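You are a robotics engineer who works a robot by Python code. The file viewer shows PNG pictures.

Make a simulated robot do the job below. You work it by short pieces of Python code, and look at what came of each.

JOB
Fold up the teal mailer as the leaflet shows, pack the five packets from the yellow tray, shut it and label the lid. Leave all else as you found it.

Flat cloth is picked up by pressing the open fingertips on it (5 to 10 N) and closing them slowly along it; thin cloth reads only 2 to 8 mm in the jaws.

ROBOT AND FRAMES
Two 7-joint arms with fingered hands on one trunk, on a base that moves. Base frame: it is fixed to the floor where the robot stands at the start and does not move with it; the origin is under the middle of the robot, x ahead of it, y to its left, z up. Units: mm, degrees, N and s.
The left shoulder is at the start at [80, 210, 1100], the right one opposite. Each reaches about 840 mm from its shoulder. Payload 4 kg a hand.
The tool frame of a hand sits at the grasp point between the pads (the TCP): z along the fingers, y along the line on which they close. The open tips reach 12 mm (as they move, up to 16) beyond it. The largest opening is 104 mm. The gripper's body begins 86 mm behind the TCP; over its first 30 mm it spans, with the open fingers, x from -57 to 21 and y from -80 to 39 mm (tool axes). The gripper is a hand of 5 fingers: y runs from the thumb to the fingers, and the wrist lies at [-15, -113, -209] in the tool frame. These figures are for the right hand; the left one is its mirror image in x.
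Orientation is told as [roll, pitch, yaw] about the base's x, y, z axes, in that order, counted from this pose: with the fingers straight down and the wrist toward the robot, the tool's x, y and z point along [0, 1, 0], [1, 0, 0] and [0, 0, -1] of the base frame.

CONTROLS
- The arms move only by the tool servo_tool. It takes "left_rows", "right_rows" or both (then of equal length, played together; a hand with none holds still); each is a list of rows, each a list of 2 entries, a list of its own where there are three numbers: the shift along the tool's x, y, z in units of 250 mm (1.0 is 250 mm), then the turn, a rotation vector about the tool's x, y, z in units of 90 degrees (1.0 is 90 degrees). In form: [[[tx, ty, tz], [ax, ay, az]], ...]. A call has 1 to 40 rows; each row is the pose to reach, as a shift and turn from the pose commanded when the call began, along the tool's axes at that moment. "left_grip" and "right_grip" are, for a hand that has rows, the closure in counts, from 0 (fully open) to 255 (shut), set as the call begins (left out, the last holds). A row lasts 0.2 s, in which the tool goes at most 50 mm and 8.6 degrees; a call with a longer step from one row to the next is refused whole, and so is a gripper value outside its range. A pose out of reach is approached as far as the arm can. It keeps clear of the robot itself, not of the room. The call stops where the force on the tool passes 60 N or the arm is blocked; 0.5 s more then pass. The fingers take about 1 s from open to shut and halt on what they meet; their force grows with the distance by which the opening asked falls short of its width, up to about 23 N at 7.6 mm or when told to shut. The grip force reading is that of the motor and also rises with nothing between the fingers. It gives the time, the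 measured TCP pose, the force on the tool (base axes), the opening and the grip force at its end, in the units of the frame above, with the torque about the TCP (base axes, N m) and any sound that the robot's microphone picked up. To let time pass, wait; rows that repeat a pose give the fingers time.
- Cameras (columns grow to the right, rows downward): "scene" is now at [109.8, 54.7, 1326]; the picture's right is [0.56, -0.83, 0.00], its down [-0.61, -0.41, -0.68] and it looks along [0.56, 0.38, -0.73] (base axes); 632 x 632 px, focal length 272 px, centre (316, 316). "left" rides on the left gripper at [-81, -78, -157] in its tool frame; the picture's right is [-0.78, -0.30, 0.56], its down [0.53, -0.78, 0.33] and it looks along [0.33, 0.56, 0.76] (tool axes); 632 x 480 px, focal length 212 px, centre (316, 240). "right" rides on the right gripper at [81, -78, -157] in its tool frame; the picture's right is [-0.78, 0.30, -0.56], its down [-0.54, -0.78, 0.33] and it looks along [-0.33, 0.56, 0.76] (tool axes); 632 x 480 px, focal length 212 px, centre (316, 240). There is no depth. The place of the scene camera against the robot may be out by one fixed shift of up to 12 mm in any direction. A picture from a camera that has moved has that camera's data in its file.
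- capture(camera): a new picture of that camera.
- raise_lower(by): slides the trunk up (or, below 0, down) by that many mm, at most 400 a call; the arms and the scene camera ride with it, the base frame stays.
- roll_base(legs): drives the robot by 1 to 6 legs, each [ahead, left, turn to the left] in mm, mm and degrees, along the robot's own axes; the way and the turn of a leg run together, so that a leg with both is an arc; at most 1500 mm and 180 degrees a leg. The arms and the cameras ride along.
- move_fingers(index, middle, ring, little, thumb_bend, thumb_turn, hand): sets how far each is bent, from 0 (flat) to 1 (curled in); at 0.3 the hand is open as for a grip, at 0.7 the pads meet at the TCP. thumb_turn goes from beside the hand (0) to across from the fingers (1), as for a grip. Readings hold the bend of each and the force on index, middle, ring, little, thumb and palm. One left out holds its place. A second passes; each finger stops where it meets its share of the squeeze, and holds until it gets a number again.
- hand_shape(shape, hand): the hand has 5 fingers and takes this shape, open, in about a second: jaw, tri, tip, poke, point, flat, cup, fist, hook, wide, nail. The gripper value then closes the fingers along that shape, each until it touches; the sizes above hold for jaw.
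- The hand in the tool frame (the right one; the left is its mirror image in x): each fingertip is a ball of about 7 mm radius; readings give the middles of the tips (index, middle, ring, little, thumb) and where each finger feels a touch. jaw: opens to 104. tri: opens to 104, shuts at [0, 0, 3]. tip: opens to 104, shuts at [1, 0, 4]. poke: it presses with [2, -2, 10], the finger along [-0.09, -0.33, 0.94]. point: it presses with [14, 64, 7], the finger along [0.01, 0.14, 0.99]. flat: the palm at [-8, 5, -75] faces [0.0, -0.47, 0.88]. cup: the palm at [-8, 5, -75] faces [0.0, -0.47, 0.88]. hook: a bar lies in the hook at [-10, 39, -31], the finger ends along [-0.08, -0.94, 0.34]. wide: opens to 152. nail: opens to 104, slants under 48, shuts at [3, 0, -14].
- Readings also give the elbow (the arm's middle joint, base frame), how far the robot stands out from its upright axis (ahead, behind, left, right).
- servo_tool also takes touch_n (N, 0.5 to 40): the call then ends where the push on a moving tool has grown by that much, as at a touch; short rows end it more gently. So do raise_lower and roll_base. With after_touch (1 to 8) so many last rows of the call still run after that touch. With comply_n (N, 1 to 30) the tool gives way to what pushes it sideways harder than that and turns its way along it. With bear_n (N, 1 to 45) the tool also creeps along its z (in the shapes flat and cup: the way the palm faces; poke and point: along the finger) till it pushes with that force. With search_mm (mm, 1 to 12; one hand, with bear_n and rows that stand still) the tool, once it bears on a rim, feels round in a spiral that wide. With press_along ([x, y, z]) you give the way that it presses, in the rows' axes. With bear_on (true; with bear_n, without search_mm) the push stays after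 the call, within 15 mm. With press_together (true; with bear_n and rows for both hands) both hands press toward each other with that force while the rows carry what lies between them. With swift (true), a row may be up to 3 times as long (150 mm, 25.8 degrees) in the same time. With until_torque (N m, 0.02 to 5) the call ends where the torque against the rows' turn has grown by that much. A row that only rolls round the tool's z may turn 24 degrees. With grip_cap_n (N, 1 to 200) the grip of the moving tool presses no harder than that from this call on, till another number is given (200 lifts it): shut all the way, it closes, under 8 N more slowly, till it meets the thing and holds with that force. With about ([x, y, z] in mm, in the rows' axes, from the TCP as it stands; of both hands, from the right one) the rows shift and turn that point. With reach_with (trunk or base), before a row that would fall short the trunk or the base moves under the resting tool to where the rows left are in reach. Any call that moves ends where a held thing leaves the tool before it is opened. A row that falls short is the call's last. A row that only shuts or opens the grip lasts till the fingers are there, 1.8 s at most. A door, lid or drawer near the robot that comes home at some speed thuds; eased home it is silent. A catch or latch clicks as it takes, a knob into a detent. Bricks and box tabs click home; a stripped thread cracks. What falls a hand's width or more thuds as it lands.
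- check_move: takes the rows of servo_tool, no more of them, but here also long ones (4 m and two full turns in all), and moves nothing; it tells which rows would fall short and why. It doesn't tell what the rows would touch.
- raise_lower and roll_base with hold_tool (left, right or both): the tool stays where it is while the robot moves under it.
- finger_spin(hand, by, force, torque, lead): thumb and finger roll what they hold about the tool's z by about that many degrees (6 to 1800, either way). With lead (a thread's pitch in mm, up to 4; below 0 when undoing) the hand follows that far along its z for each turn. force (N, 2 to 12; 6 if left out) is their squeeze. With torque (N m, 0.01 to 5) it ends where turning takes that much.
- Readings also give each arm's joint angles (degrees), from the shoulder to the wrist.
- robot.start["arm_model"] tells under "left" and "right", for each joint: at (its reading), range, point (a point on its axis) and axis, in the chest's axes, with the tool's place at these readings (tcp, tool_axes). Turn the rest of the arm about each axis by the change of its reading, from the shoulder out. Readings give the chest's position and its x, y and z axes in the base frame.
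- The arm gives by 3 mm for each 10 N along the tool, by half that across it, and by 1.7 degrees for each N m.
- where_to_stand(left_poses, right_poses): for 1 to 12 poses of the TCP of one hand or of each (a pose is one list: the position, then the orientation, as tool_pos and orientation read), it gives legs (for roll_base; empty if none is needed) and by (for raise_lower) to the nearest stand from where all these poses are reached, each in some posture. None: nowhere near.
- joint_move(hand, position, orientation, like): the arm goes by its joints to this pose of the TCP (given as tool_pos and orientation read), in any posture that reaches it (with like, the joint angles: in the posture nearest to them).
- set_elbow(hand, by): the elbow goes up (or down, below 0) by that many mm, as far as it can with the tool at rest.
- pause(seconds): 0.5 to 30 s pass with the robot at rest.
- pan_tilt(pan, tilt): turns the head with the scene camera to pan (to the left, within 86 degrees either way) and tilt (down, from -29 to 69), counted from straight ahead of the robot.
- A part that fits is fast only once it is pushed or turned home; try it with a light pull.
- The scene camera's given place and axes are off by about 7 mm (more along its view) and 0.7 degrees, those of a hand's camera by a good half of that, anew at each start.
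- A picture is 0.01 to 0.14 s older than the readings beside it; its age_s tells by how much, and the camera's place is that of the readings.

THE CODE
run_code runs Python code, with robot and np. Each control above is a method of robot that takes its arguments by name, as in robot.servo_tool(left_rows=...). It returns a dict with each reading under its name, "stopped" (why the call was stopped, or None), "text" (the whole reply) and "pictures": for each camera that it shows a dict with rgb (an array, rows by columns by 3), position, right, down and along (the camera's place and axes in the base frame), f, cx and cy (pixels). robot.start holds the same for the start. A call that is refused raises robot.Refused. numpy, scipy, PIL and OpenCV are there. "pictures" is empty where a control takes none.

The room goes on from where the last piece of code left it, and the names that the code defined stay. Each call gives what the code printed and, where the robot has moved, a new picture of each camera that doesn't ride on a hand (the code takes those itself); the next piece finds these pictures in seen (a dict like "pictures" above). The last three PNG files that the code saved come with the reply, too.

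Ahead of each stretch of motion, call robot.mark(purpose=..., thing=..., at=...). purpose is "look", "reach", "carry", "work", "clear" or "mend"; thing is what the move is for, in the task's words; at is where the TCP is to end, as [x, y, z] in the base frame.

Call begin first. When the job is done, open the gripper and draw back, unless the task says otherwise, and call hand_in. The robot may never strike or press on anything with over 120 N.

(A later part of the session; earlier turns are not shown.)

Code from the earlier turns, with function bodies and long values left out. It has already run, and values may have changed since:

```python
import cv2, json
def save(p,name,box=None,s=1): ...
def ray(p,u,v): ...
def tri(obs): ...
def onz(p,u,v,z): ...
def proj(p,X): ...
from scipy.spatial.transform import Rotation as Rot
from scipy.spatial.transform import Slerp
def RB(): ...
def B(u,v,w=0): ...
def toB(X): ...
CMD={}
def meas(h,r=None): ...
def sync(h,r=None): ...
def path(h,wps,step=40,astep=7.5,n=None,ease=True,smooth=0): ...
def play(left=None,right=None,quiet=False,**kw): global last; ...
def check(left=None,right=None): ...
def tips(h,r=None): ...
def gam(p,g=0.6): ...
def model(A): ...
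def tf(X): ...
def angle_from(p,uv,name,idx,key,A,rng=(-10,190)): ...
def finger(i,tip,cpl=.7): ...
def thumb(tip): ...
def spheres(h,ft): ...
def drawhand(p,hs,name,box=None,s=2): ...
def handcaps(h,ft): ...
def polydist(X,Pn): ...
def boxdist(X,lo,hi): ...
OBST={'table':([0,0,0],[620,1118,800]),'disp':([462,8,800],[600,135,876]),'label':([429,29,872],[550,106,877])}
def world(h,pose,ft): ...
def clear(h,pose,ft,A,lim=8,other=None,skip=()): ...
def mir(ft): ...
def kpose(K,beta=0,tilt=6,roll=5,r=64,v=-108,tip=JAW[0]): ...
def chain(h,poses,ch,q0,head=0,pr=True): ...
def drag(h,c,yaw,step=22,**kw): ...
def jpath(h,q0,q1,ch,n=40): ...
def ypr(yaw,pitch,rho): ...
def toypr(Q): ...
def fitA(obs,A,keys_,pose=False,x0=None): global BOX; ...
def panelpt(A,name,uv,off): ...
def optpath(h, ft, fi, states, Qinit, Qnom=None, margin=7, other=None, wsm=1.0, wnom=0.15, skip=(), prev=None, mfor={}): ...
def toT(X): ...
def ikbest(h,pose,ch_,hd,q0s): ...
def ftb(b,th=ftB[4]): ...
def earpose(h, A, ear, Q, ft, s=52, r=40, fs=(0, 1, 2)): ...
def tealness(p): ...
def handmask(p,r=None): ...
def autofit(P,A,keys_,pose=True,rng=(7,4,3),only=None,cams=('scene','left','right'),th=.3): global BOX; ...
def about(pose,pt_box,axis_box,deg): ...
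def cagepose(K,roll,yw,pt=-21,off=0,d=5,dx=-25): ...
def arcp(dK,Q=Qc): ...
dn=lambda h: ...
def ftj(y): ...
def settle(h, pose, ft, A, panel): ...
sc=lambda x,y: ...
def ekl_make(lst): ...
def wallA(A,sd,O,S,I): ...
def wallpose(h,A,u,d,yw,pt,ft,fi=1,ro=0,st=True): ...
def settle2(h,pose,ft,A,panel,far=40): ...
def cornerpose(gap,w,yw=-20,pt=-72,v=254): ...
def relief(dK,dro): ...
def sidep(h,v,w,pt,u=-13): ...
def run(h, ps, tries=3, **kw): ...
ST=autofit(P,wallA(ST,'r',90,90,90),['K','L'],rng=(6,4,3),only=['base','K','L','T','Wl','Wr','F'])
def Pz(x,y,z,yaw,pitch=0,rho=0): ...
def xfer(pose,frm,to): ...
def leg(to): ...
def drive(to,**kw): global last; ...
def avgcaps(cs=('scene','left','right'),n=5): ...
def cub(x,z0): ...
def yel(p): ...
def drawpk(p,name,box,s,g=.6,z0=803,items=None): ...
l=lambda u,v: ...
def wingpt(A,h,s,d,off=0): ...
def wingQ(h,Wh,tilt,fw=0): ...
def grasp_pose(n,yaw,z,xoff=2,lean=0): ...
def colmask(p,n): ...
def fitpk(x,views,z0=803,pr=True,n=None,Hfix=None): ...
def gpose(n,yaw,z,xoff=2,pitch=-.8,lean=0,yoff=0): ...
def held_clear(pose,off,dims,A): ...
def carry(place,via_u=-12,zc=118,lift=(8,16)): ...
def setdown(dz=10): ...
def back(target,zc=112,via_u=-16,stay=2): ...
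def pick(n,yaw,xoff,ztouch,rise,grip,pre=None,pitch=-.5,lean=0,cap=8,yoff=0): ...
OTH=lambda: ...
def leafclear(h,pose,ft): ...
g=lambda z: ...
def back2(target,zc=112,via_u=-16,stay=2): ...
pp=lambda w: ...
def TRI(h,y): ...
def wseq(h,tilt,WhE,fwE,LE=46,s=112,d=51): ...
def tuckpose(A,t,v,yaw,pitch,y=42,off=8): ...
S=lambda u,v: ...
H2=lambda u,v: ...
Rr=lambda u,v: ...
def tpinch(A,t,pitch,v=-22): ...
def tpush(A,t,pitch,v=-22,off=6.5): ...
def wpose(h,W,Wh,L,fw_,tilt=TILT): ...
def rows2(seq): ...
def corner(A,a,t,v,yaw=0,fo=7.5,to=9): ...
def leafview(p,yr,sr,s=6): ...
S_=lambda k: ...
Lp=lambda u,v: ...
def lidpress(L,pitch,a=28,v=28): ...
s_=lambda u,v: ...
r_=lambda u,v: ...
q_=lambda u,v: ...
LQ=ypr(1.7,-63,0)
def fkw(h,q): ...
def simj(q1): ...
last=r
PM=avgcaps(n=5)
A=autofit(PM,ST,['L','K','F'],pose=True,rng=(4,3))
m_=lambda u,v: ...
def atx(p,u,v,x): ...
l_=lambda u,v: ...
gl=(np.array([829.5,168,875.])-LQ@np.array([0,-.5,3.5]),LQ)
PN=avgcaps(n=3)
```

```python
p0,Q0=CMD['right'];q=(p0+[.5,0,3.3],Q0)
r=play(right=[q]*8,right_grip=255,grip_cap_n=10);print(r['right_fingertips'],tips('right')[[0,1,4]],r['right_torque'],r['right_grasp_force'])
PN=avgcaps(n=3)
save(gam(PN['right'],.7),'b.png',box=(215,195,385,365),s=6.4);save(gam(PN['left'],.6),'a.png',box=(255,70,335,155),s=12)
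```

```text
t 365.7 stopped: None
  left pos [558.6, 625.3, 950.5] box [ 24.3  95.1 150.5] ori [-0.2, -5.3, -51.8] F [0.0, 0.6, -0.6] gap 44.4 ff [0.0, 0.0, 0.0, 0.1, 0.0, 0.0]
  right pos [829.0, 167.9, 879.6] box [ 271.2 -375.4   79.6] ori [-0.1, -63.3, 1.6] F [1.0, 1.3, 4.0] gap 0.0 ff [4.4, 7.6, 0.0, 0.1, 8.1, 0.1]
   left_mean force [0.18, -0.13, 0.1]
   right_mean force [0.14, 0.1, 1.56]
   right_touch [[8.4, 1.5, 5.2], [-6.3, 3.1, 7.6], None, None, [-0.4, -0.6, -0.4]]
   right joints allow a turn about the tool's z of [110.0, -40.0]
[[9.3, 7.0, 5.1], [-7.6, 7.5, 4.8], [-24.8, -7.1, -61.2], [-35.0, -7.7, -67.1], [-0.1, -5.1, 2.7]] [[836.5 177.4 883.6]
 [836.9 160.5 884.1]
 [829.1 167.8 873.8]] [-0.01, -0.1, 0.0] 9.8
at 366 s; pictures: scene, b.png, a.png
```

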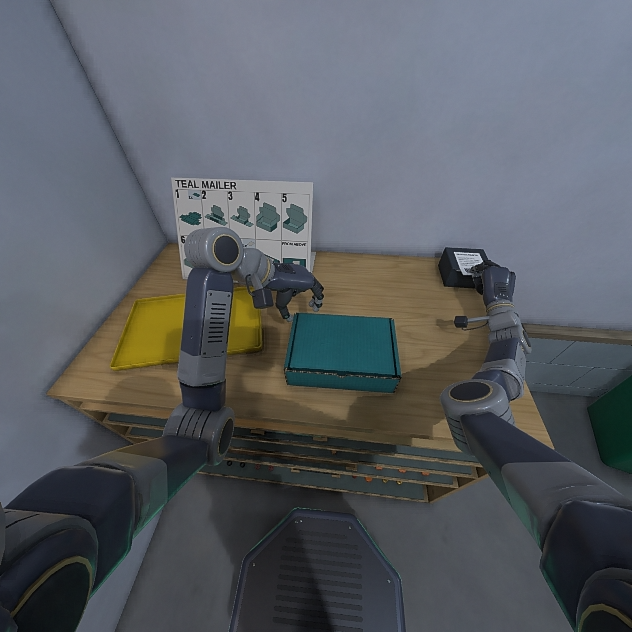

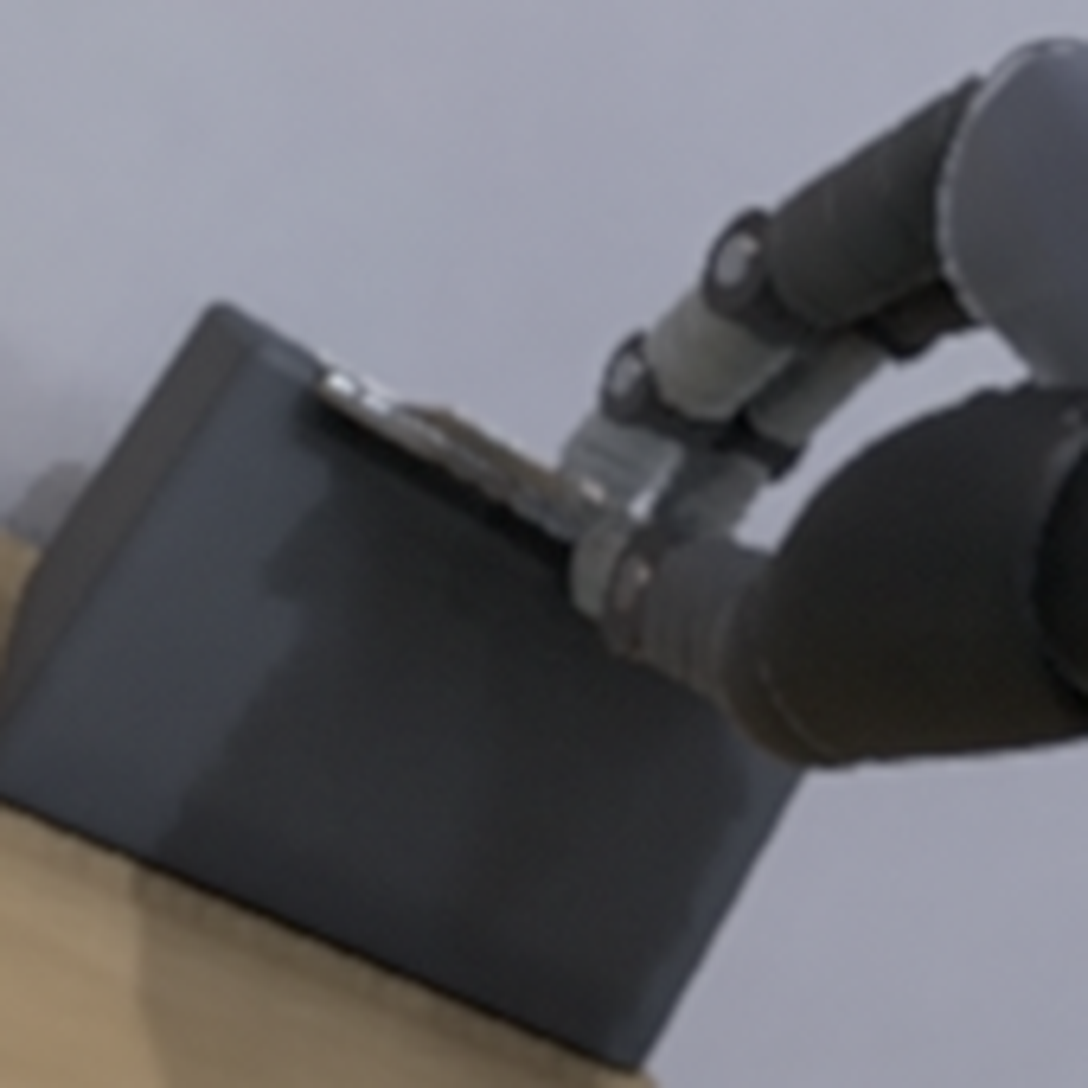

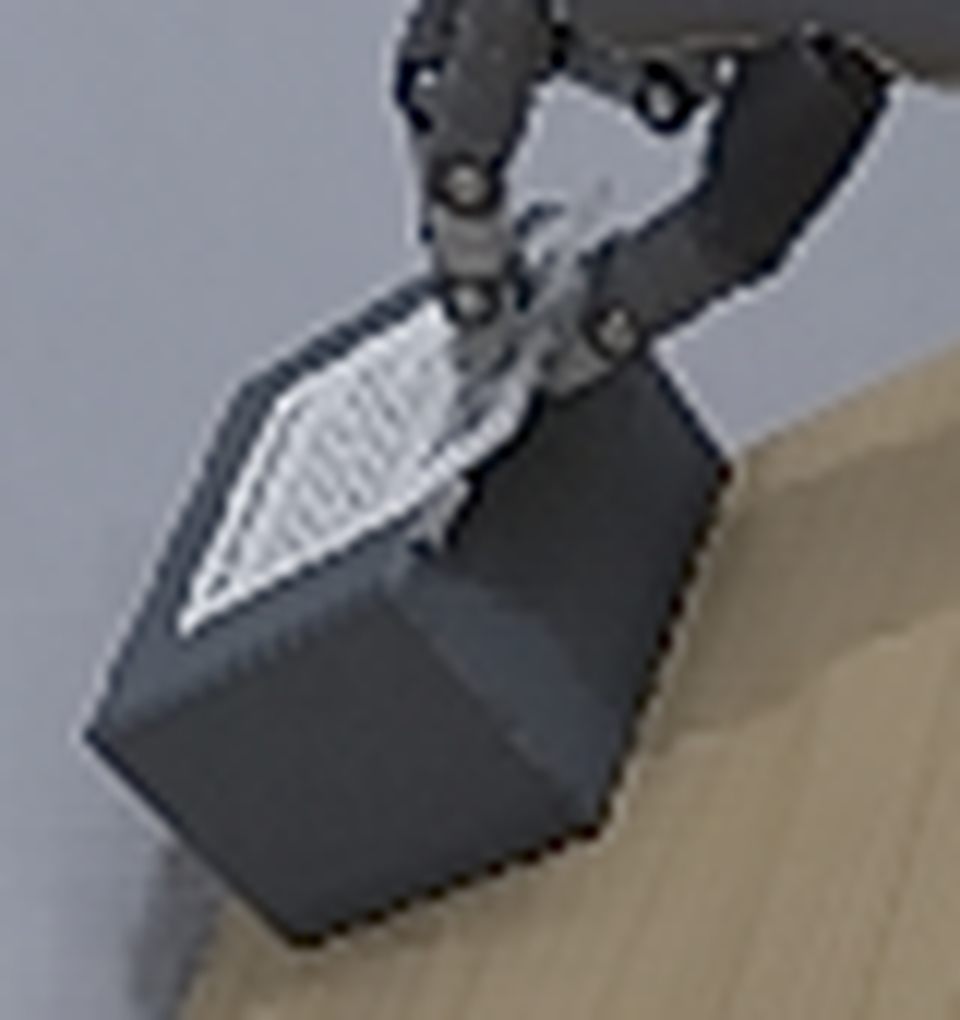

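```python
p0,Q0=CMD['right']
robot.mark(purpose='work',thing='label: peel it off the dispenser',at=[float(x) for x in p0+[-100,0,70]])
r=play(right=[(p0+d,Q0) for d in np.array([[-2,0,4],[-6,0,10],[-13,0,18],[-23,0,27]])]);print(r['right_torque'])
PN=avgcaps(n=3)
save(gam(PN['right'],.7),'b.png',box=(215,195,385,365),s=6.4);save(gam(PN['left'],.6),'a.png',box=(255,60,335,155),s=11)
```

```text
t 367.1 stopped: None
  left pos [558.6, 625.1, 950.6] box [ 24.3  94.9 150.6] ori [-0.1, -5.1, -51.7] F [0.1, -0.9, 0.3] gap 44.4 ff [0.0, 0.0, 0.0, 0.0, 0.0, 0.1]
  right pos [805.7, 169.7, 903.5] box [ 248.  -372.4  103.5] ori [0.0, -63.1, 1.6] F [0.8, 0.6, 0.0] gap 0.0 ff [4.1, 4.7, 0.0, 0.1, 8.7, 0.1]
   right_touch [[8.7, 1.3, 3.2], [-8.7, 1.2, 4.2], None, None, [0.0, 0.7, 2.7]]
   right joints allow a turn about the tool's z of [110.0, -290.0]
[0.01, -0.02, -0.01]
at 367 s; pictures: scene, b.png, a.png
```

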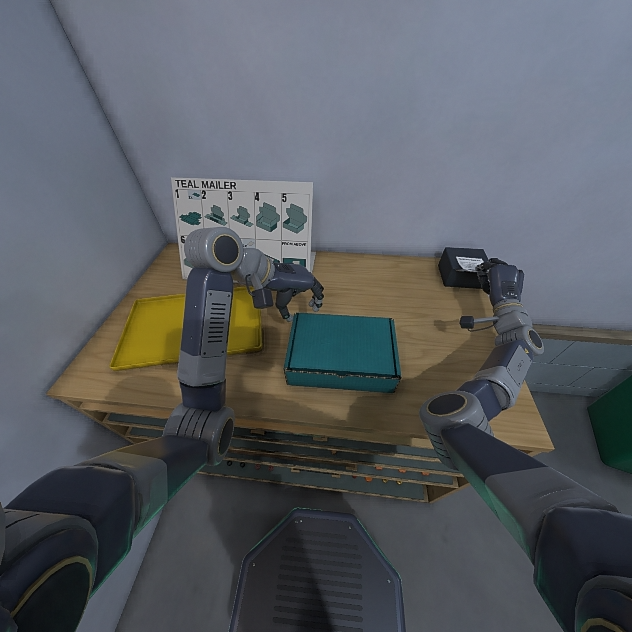

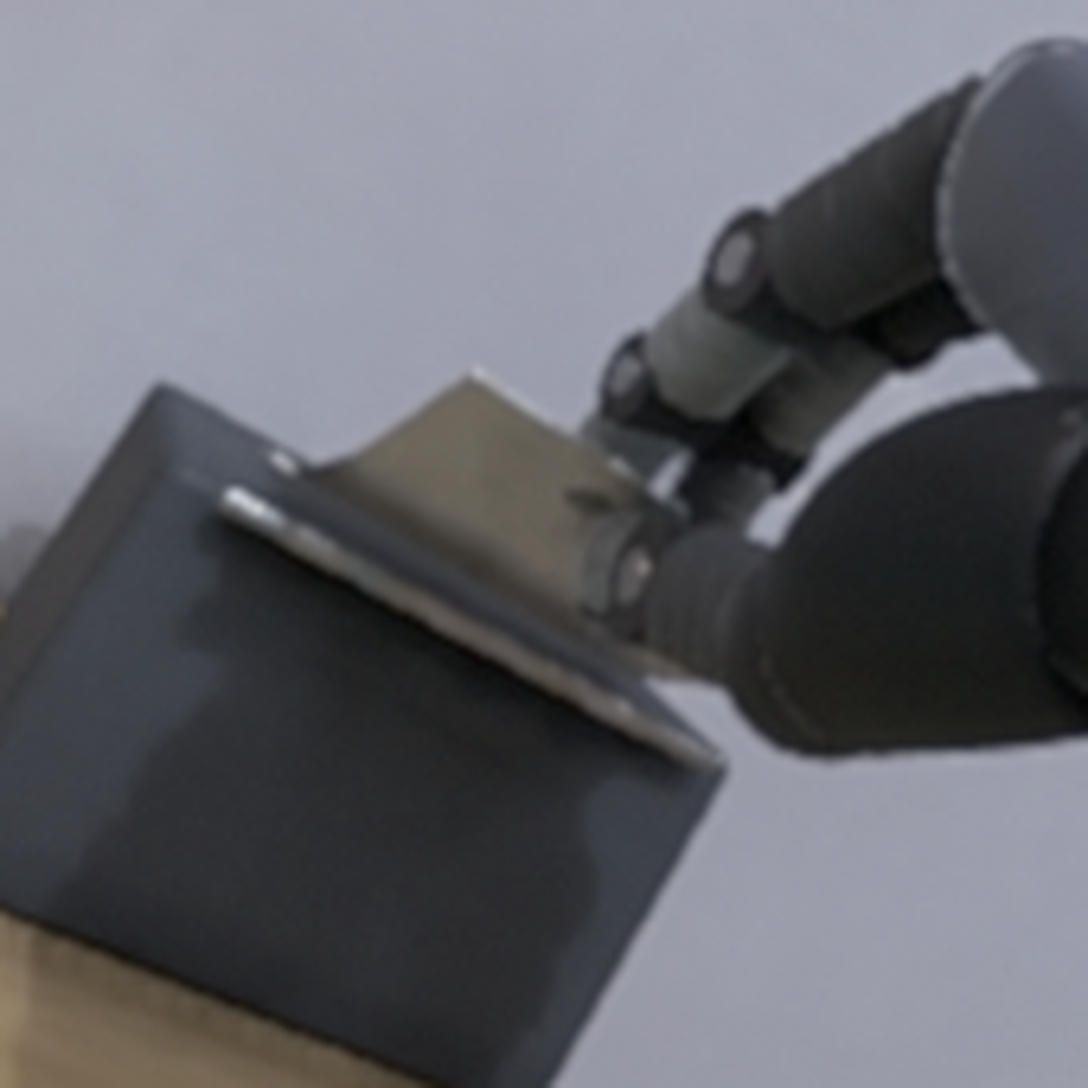

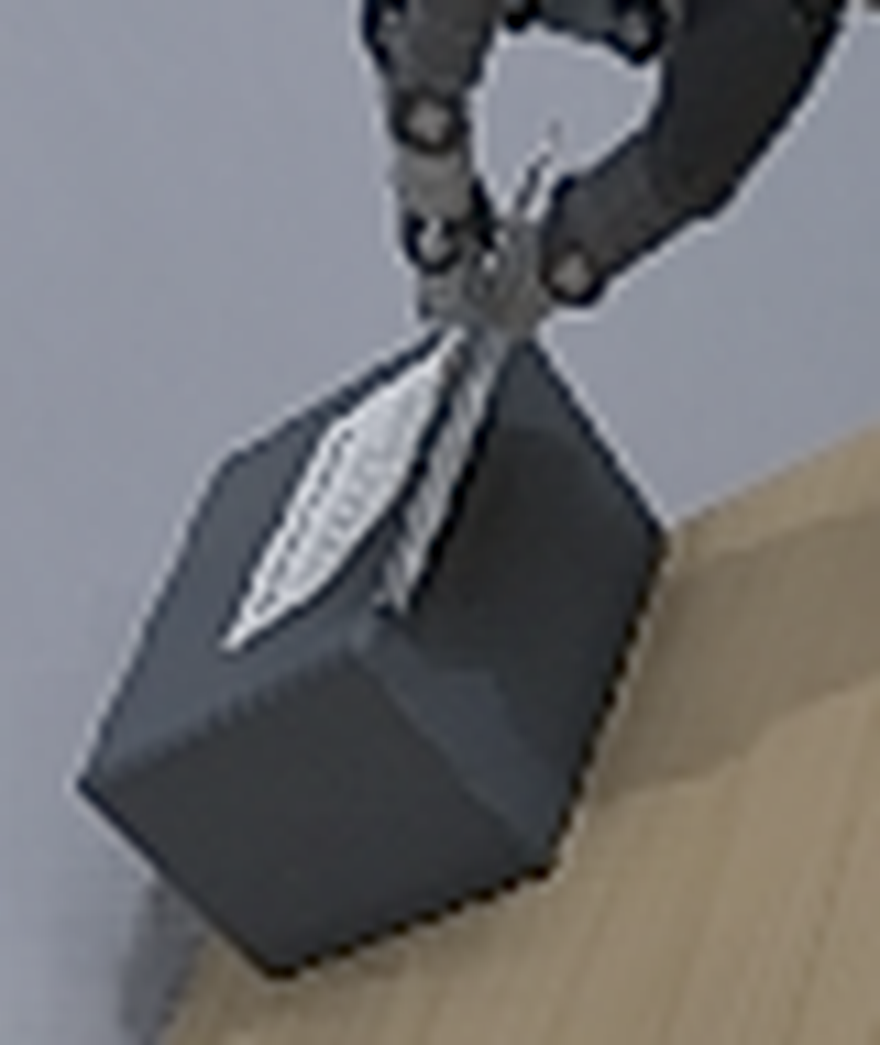

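```python
sync('right');p0,Q0=CMD['right']
hq=(B(-48,-20,195),RB()@ypr(0,-72,0))
sl=Slerp([0,1],Rot.from_matrix([Q0,hq[1]]));S_=lambda k:sl(k).as_matrix()
pr=path('right',[(p0+[-30,0,45],S_(.2)),(p0+[-85,40,90],S_(.6)),(np.array([590,360,1000.]),S_(.9)),hq],smooth=2,step=32)
LT=('left',meas('left'),last['left_fingertips'])
print([clear('right',q,TRI('right',7),ST,lim=25,other=LT)[:1] for q in pr],len(pr))
c=check(right=pr+[(B(-48,-20,110),RB()@ypr(0,-70,0))])
if 'every row' in c['text']:
    robot.mark(purpose='carry',thing='label',at=[float(x) for x in B(-48,-20,110)])
    r=play(right=pr);print(r['right_joint angles'],r['right_elbow'])
    PN=avgcaps(n=4)
    save(gam(PN['right'],.7),'b.png',box=(130,150,430,450),s=3.5);save(gam(PN['left'],.6),'a.png',box=(232,0,632,400),s=2.7);save(gam(PN['scene'],.8),'c.png',box=(260,260,420,420),s=6.5)
```

```text
[[], [], [], [], [], [], [], [], [], [], [], [], [], [], [], [], []] 17
every row is in reach
right fingertips at the last pose, as now bent (base frame): [[497.0, 515.0, 913.0], [498.0, 497.0, 913.0], [430.0, 478.0, 926.0], [425.0, 466.0, 928.0], [493.0, 506.0, 903.0]]
t 371.3 stopped: None
  left pos [557.2, 624.7, 950.0] box [ 22.9  94.6 150. ] ori [-0.2, -5.2, -51.8] F [0.4, -0.1, -0.3] gap 44.4 ff [0.0, 0.0, 0.0, 0.0, 0.0, 0.0]
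  right pos [489.7, 508.4, 993.8] box [-50.4 -18.1 193.8] ori [-0.7, -72.0, 3.4] F [-0.1, 0.6, -0.3] gap 0.0 ff [4.5, 4.5, 0.1, 0.0, 8.9, 0.0]
   right_touch [[8.7, 1.2, 3.4], [-8.9, -0.1, 3.5], None, None, [-0.3, 0.0, 3.2]]
   right joints allow a turn about the tool's z of [20.0, 0.0]
[-102.6, 77.6, 136.6, 113.0, -84.5, 59.6, 25.4] [30.6, 604.7, 1109.8]
at 371 s; pictures: scene, b.png, a.png, c.png
```

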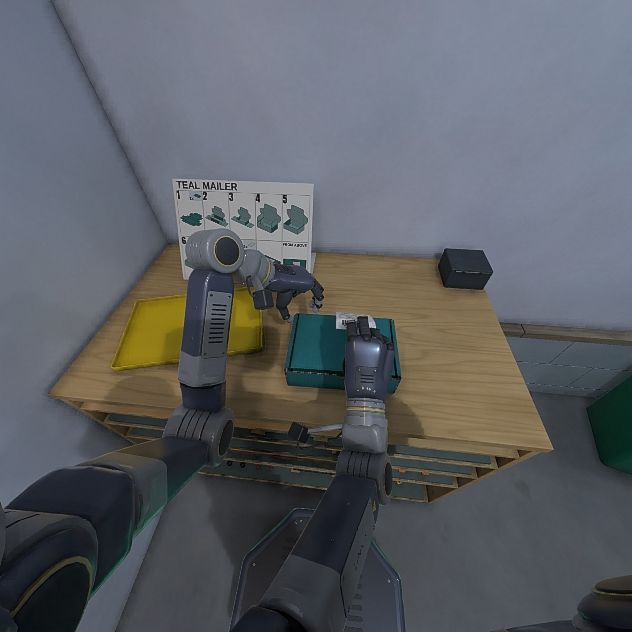

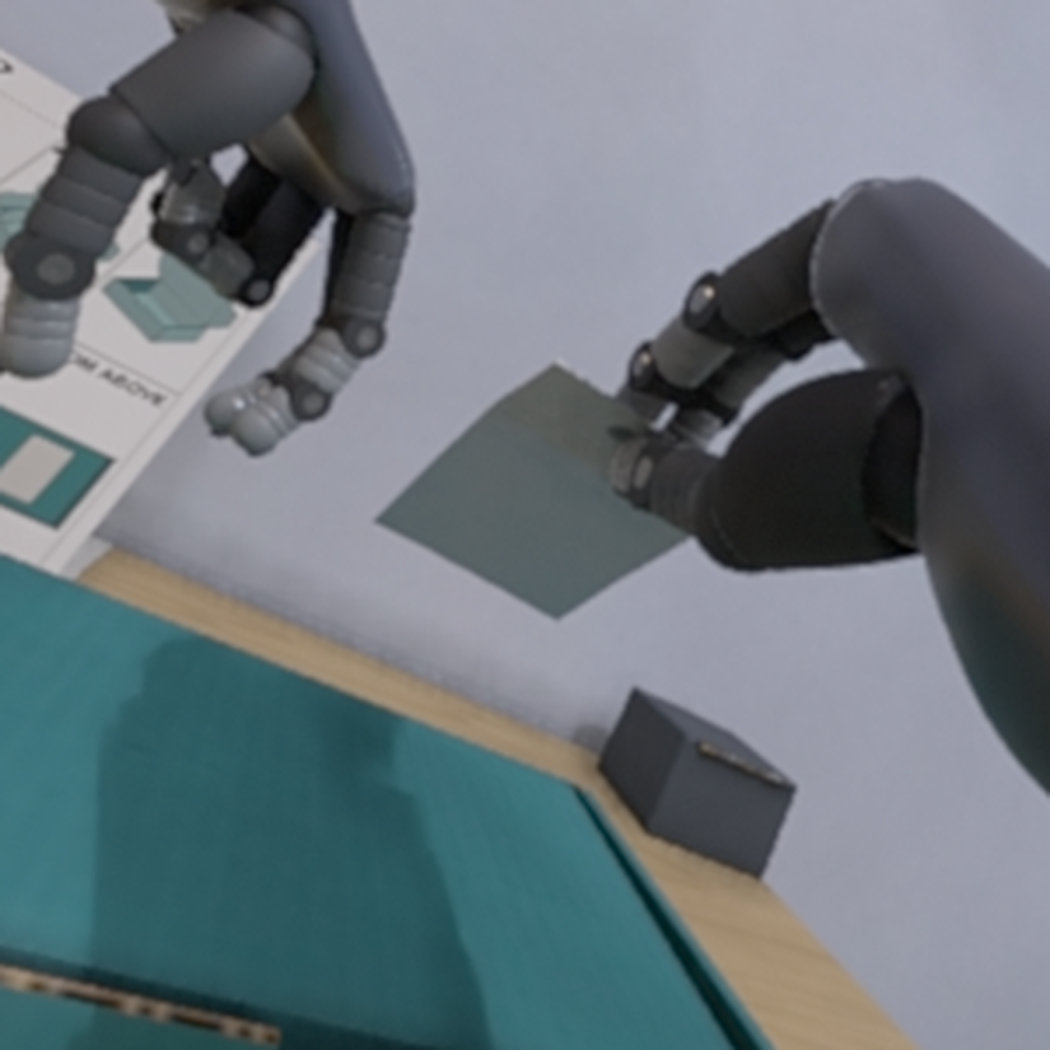

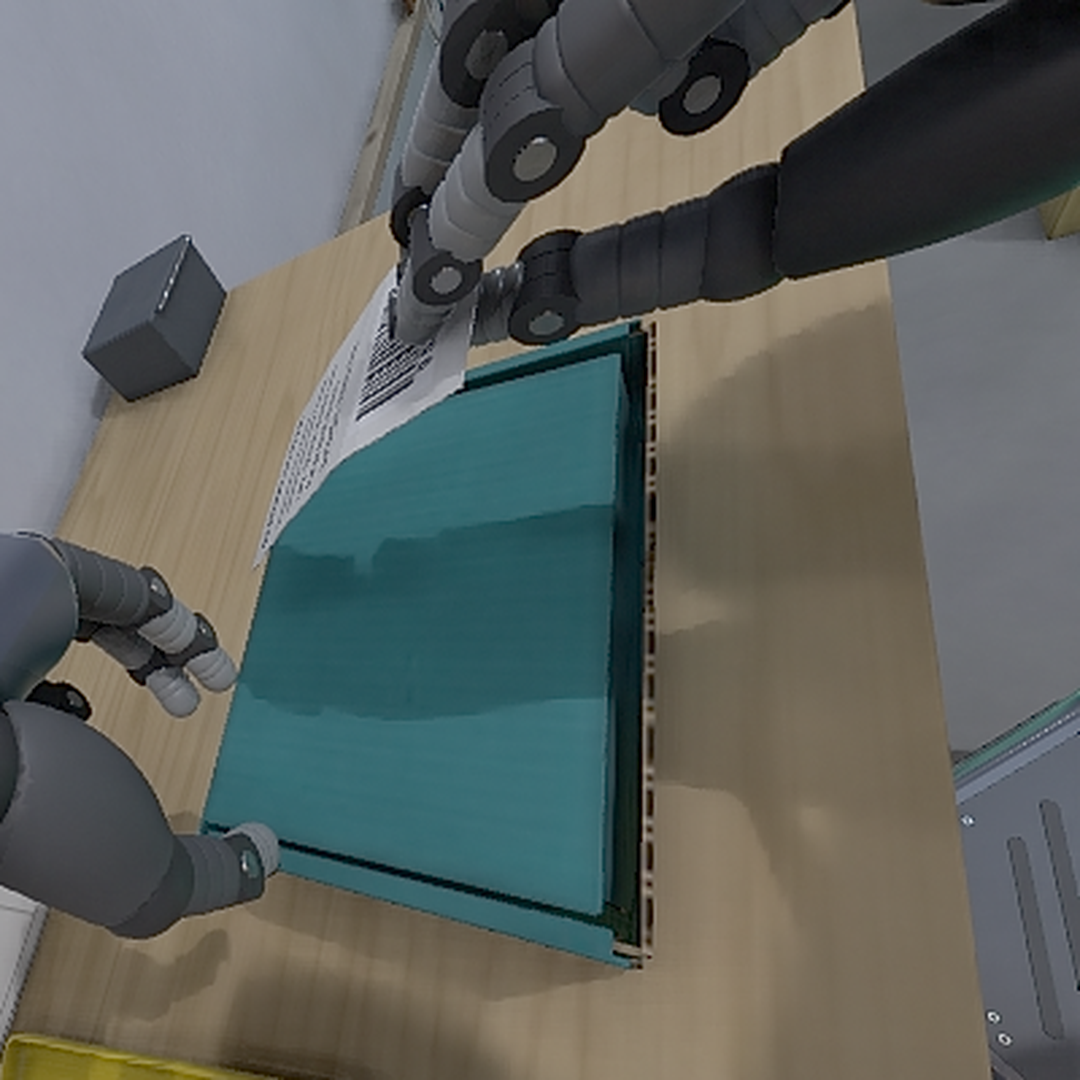

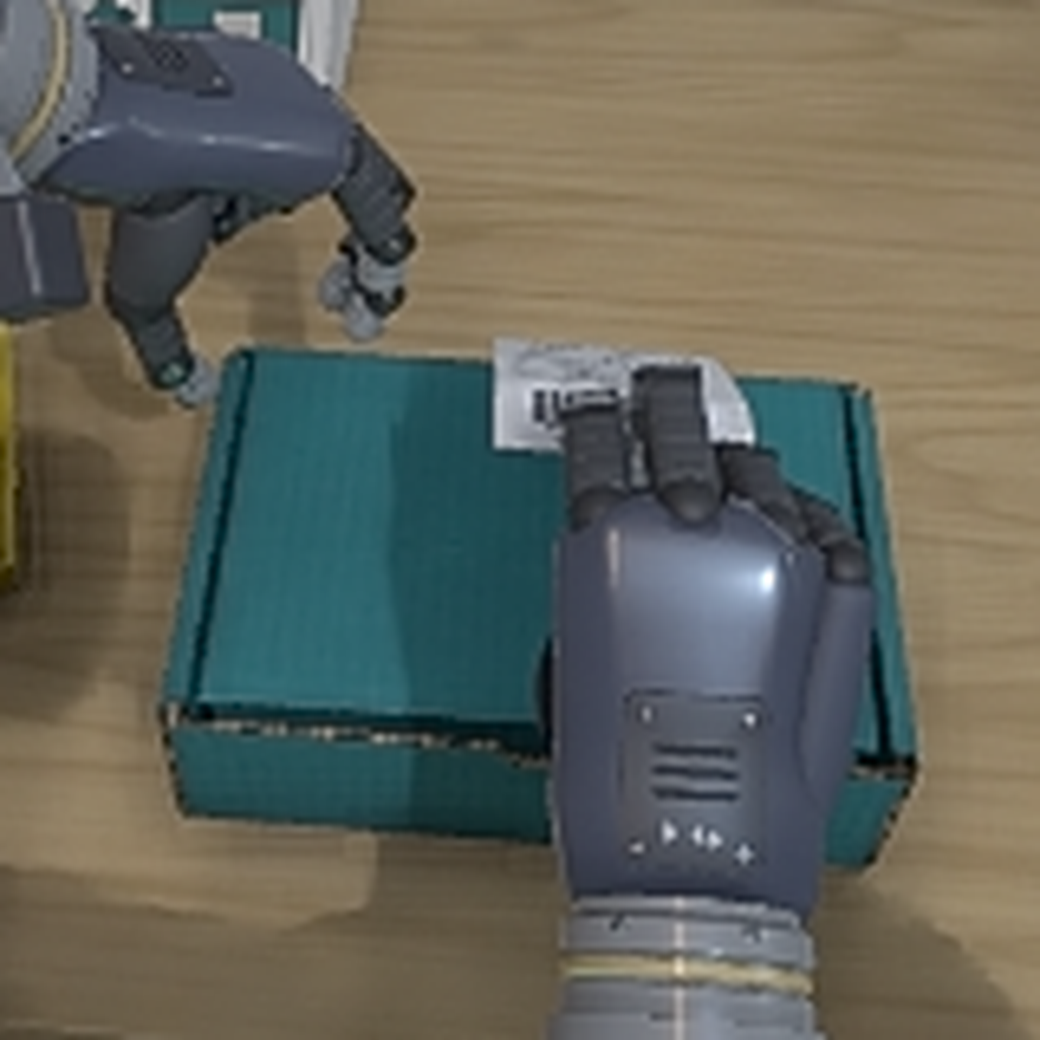

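```python
PN=avgcaps(['scene','left','right'],3)
save(PN['scene']['rgb'],'s.png')
save(PN['left']['rgb'],'l.png')
save(PN['right']['rgb'],'r.png')
```

```text
at 371 s; pictures: s.png, l.png, r.png
```

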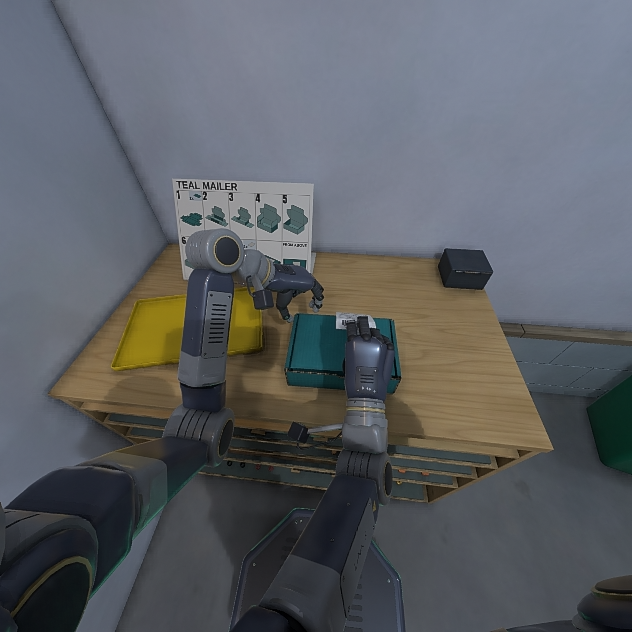

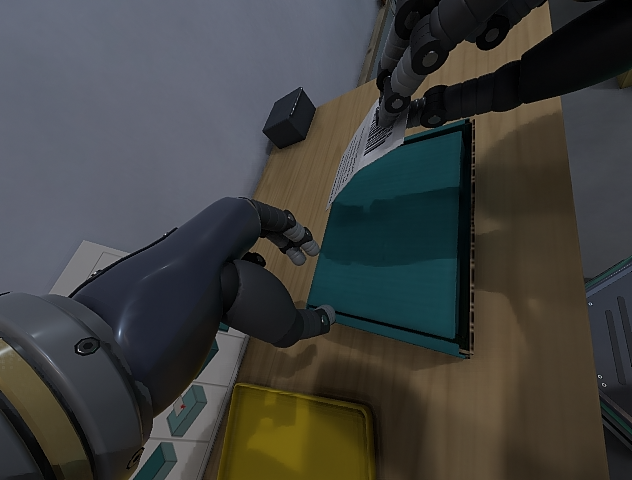

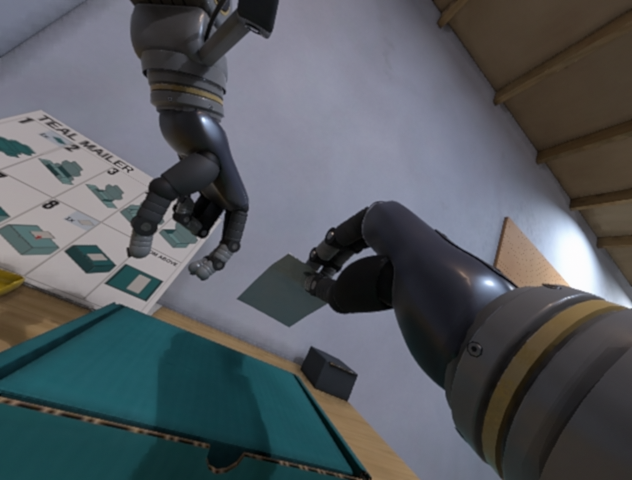

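```python
save(gam(PN['right'],0.7),'r.png',(220,230,360,340),6)
save(gam(PN['left'],0.7),'l.png',(310,70,450,230),5)
save(gam(PN['scene'],0.8),'s.png',(280,290,410,400),6)
```

```text
at 371 s; pictures: r.png, l.png, s.png
```

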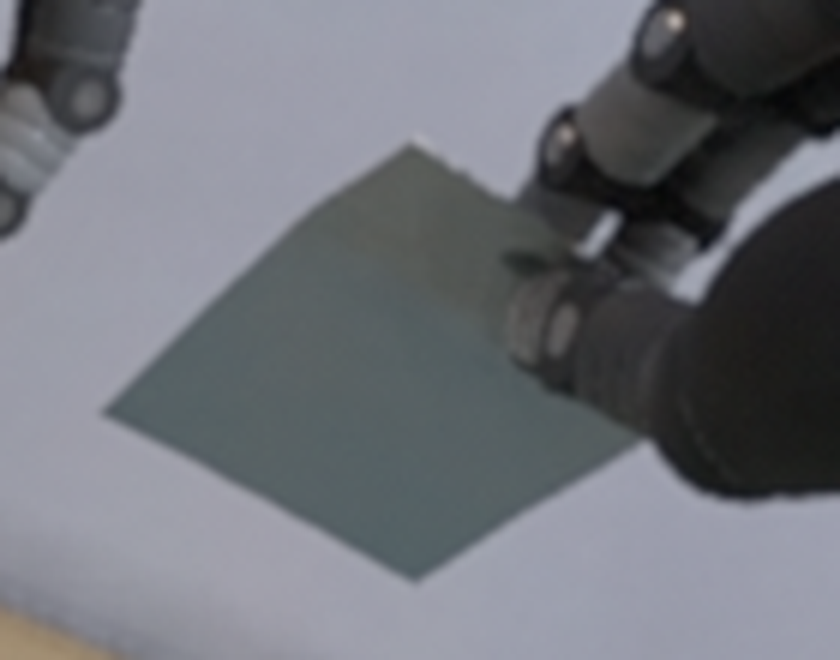

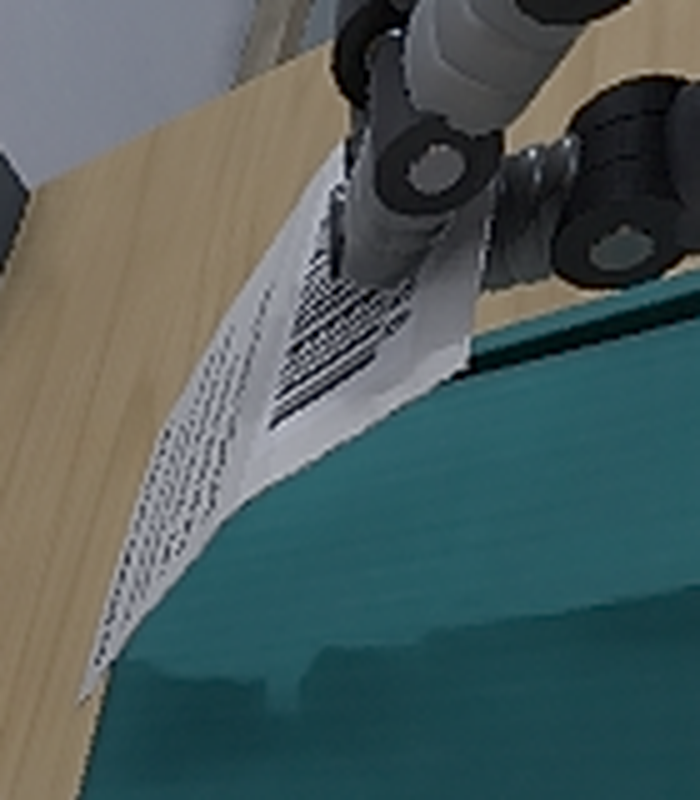

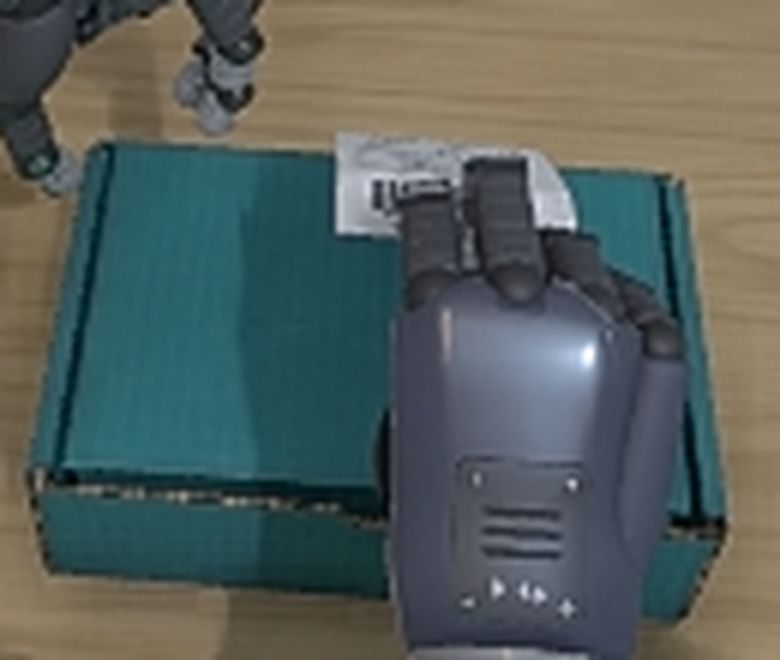

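```python
r_=lambda x,y:(PN['right'],220+x/6,230+y/6)
l_=lambda x,y:(PN['left'],310+x/5,70+y/5)
s_=lambda x,y:(PN['scene'],280+x/6,290+y/6)
for nm,obs in [('near-left',[r_(412,141),l_(470,366),s_(336,235)]),('near-left2',[r_(412,141),l_(470,366)]),('far-left',[r_(101,411),l_(78,707)]),('bend',[r_(305,215),l_(232,517)]),('far-left s',[r_(101,411),l_(78,707),s_(336,133)]),('far-right',[r_(415,584),l_(168,418)]),('far-right s',[r_(415,584),s_(540,152)])]:
    X,res=tri(obs);print(nm,toB(X).round(1),res)
print(toB(tips('right')).round(1)); print(toB(tips('left')).round(1))
print(toypr(RB().T@CMD['right'][1]),toB(CMD['right'][0]))
print(last['text'])
```

```text
near-left [-58.9  18.3 198.9] [0.7 0.5 1. ]
near-left2 [-58.6  18.7 199.4] [0. 0.]
far-left [ 36.3  19.2 140.3] [0.1 0.1]
bend [-22.   18.8 185.9] [1. 1.]
far-left s [ 36.   19.3 140.2] [0.2 0.3 0.3]
far-right [ 33.  -56.1 138.4] [1.6 1.6]
far-right s [ 34.9 -56.3 137. ] [0.6 0.6]
[[ -45.5   -9.6  198.4]
 [ -45.6  -27.2  197.8]
 [-114.5  -42.6  210.8]
 [-119.6  -54.7  210.7]
 [ -49.4  -18.2  188.1]]
[[ 34.2  64.2 149. ]
 [ 47.6  74.9 148.4]
 [ 37.  118.8 205.1]
 [ 45.7 127.  210.9]
 [  5.7 119.2 144.5]]
[  0. -72.  -0.] [-48. -20. 195.]
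time_s: 371.3
left_tool_pos: [557.2, 624.7, 950.0]
left_orientation: [-0.2, -5.2, -51.8]
left_force: [0.4, -0.1, -0.3]
left_torque: [-0.01, 0.01, 0.04]
left_finger_gap: 44.4
left_grasp_force: 0.1
left_shape: tri
left_bend: [0.53, 0.53, 0.95, 0.96, 0.53, 1.0]
left_finger forces: [0.0, 0.0, 0.0, 0.0, 0.0, 0.0]
left_fingertips: [[-8.3, 31.1, 3.9], [8.8, 30.1, 4.3], [25.3, -6.5, -56.0], [37.1, -7.7, -62.0], [0.2, -30.4, 2.8]]
left_joint angles: [0.8, 41.5, -5.0, 93.0, 35.5, -101.5, -33.1]
left_elbow: [285.9, 751.4, 924.2]
right_tool_pos: [489.7, 508.4, 993.8]
right_orientation: [-0.7, -72.0, 3.4]
right_force: [-0.1, 0.6, -0.3]
right_torque: [-0.02, -0.01, 0.0]
right_finger_gap: 0.0
right_grasp_force: 10.6
right_shape: tri
right_bend: [0.7, 0.7, 1.0, 1.0, 0.7, 1.0]
right_finger forces: [4.5, 4.5, 0.1, 0.0, 8.9, 0.0]
right_fingertips: [[8.5, 5.9, 3.2], [-9.1, 5.3, 3.4], [-24.7, -3.7, -66.1], [-36.8, -5.4, -70.9], [-0.1, -5.1, 2.7]]
right_touch: [[8.7, 1.2, 3.4], [-8.9, -0.1, 3.5], -, -, [-0.3, 0.0, 3.2]]
right_joint angles: [-102.6, 77.6, 136.6, 113.0, -84.5, 59.6, 25.4]
right_elbow: [30.6, 604.7, 1109.8]
right joints allow a turn about the tool's z of: [20.0, 0.0]
trunk travel left (down, up): [-535.0, 305.0]
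robot x, y, heading: [35.5, 524.8, 2.8]
stands out: [589.0, 270.0, 276.0, 286.0]
chest position: [34.3, 525.5, 1161.1]
chest axes: [[0.9987, 0.0508, -0.0018], [-0.0508, 0.9987, -0.0008], [0.0017, 0.0009, 1.0]]
head pan, tilt: [4.9, 48.0]
at 371 s; pictures: none, as the robot has not moved
```

```python
print(ST, OBST.keys())
def lidw(u): return 79-(80-u)*9/152
for pit in(-72,-66,-60,-55):
    for w in(104,100,96,92):
        po=(B(-38,-21,w),RB()@ypr(0,pit,0))
        print(pit,w,clear('right',po,TRI('right',5),ST,lim=8)[:4])
save(gam(PN['right'],0.8),'r.png',(0,100,240,330),4)
```

```text
{'F': 87.14066047157895, 'K': 89.7279085056252, 'L': 94.00502146457204, 'EFl': 90, 'EFr': 83, 'EKr': 88, 'T': 84.0, 'EKl': 90, 'Ol': 90, 'Sl': 90, 'Il': 90, 'Or': 90, 'Sr': 90, 'Ir': 90, 'Wl': 87.0, 'Wr': 87.0} dict_keys(['table', 'disp', 'label'])
-72 104 [(6, 't.0', 'F')]
-72 100 [(2, 't.0', 'F'), (5, 't.1', 'F')]
-72 96 [(-1, 't.0', 'F'), (1, 't.1', 'F'), (5, 't.1', 'L'), (7, 't.1', 'T')]
-72 92 [(-4, 't.0', 'F'), (-3, 't.1', 'F'), (1, 't.1', 'L'), (3, 't.1', 'T')]
-66 104 []
-66 100 [(8, 't.0', 'F')]
-66 96 [(4, 't.0', 'F'), (5, 't.1', 'F'), (7, 't.1', 'L')]
-66 92 [(0, 't.0', 'F'), (1, 't.1', 'F'), (3, 't.1', 'L'), (5, 't.2', 'L')]
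-60 104 []
-60 100 []
-60 96 []
-60 92 [(5, 't.0', 'F'), (5, 't.1', 'F'), (5, 't.1', 'L'), (6, 't.2', 'L')]
-55 104 []
-55 100 []
-55 96 []
-55 92 [(7, 't.1', 'L'), (7, 't.2', 'L')]
at 371 s; pictures: r.png
```

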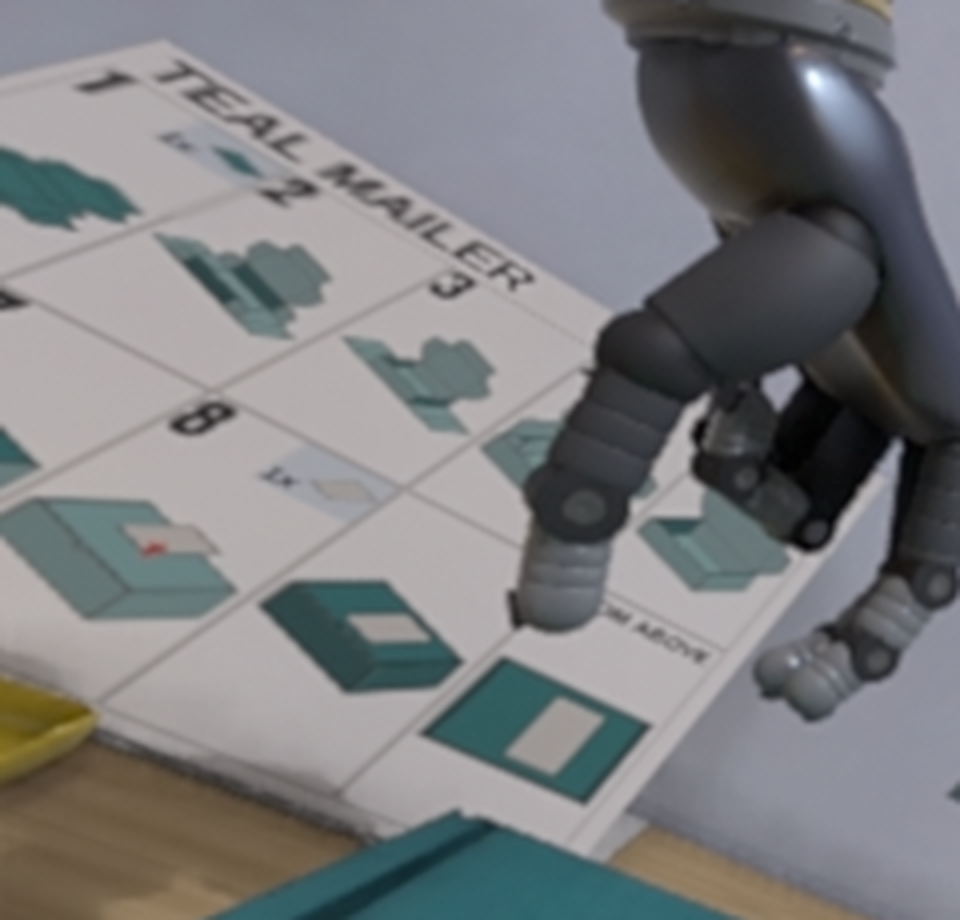

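```python
src=np.float32([[505,658],[650,727],[586,804],[423,733]]);dst=np.float32([[83,125],[83,-125],[-83,-125],[-83,125]])
Hh=cv2.getPerspectiveTransform(src,dst)
q=cv2.perspectiveTransform(np.float32([[[557,697],[604,718],[554,778],[505,755]]]),Hh)[0];print(q.round(1),q.mean(0))
for pit in(-66,-60):
    Qr=RB()@ypr(0,pit,0)
    ps=path('right',[(B(-26,-21,140),RB()@ypr(0,-70,0)),(B(-33,-21,98),Qr)],step=20)
    check(right=ps)
for yw in(-65,-75,-85):
    Ql=RB()@ypr(yw,0,0)
    pl=path('left',[(B(40,-19,120),Ql),(B(40,-19,88),Ql)])
    check(left=pl)
    print(yw,clear('left',pl[-1],TRI('left',25),ST,lim=6,other=('right',ps[-1],TRI('right',5))))
```

```text
[[ 60.   22.3]
 [ 61.8 -57. ]
 [-65.6 -61.3]
 [-63.5  17.2]] [ -1.8 -19.7]
every row is in reach
right fingertips at the last pose, as now bent (base frame): [[511.0, 514.0, 901.0], [513.0, 497.0, 900.0], [446.0, 478.0, 920.0], [441.0, 465.0, 920.0], [507.0, 506.0, 891.0]]
every row is in reach
right fingertips at the last pose, as now bent (base frame): [[512.0, 514.0, 901.0], [513.0, 497.0, 899.0], [449.0, 478.0, 926.0], [444.0, 466.0, 927.0], [507.0, 506.0, 891.0]]
every row is in reach
left fingertips at the last pose, as now bent (base frame): [[587.0, 483.0, 883.0], [603.0, 491.0, 883.0], [599.0, 531.0, 943.0], [609.0, 538.0, 949.0], [566.0, 540.0, 884.0]]
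-65 [(-1, 'f1.2', 'L'), (0, 'f0.2', 'L'), (1, 't.2', 'L')]
every row is in reach
left fingertips at the last pose, as now bent (base frame): [[581.0, 482.0, 883.0], [599.0, 488.0, 883.0], [602.0, 528.0, 943.0], [613.0, 532.0, 949.0], [571.0, 542.0, 884.0]]
-75 [(-1, 'f1.2', 'L'), (0, 'f0.2', 'L'), (1, 't.2', 'L')]
every row is in reach
left fingertips at the last pose, as now bent (base frame): [[576.0, 482.0, 883.0], [594.0, 485.0, 883.0], [604.0, 524.0, 943.0], [616.0, 527.0, 949.0], [576.0, 543.0, 884.0]]
-85 [(0, 'f1.2', 'L'), (0, 't.2', 'L'), (1, 'f0.2', 'L')]
at 371 s; pictures: scene
```

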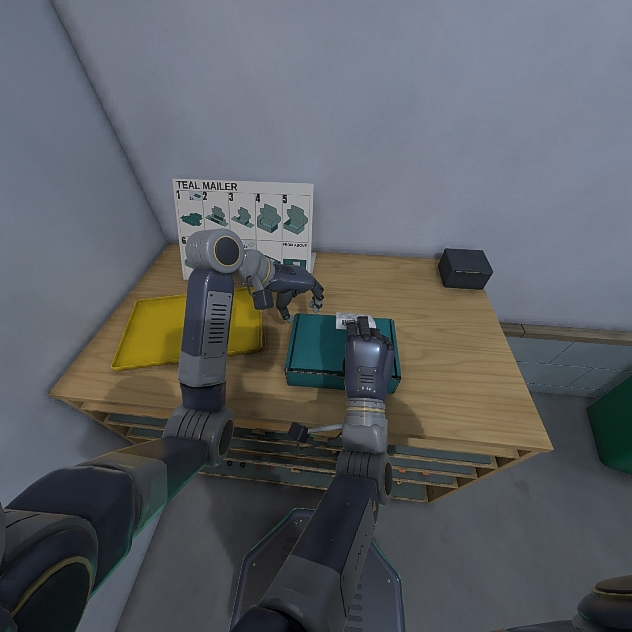

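```python
tgt=B(-27.5,-21.2,141)
robot.mark(purpose='carry',thing='label',at=tgt.round().tolist())
ps=path('right',[(tgt,RB()@ypr(0,-72,0))],step=18)
r=play(right=ps)
PN=avgcaps(['scene','left','right'],2)
save(gam(PN['right'],0.7),'r.png',(150,200,400,400),3.5)
save(gam(PN['left'],0.7),'l.png',(280,60,500,300),3.5)
save(gam(PN['scene'],0.8),'s.png',(280,290,410,400),6)
```

```text
t 373.5 stopped: None
  left pos [557.3, 624.7, 950.1] box [ 23.   94.6 150.1] ori [-0.1, -5.2, -51.8] F [-0.3, -0.4, -0.5] gap 44.4 ff [0.0, 0.0, 0.0, 0.0, 0.0, 0.1]
  right pos [513.2, 505.0, 940.3] box [-27.1 -22.7 140.3] ori [-0.6, -72.1, 3.3] F [-1.4, -0.2, 1.2] gap 0.0 ff [4.0, 4.7, 0.1, 0.0, 8.8, 0.1]
   right_touch [[8.9, 0.8, 2.4], [-7.6, 0.0, 4.5], None, None, [0.2, 0.0, 3.2]]
   right joints allow a turn about the tool's z of [40.0, -110.0]
at 374 s; pictures: scene, r.png, l.png, s.png
```

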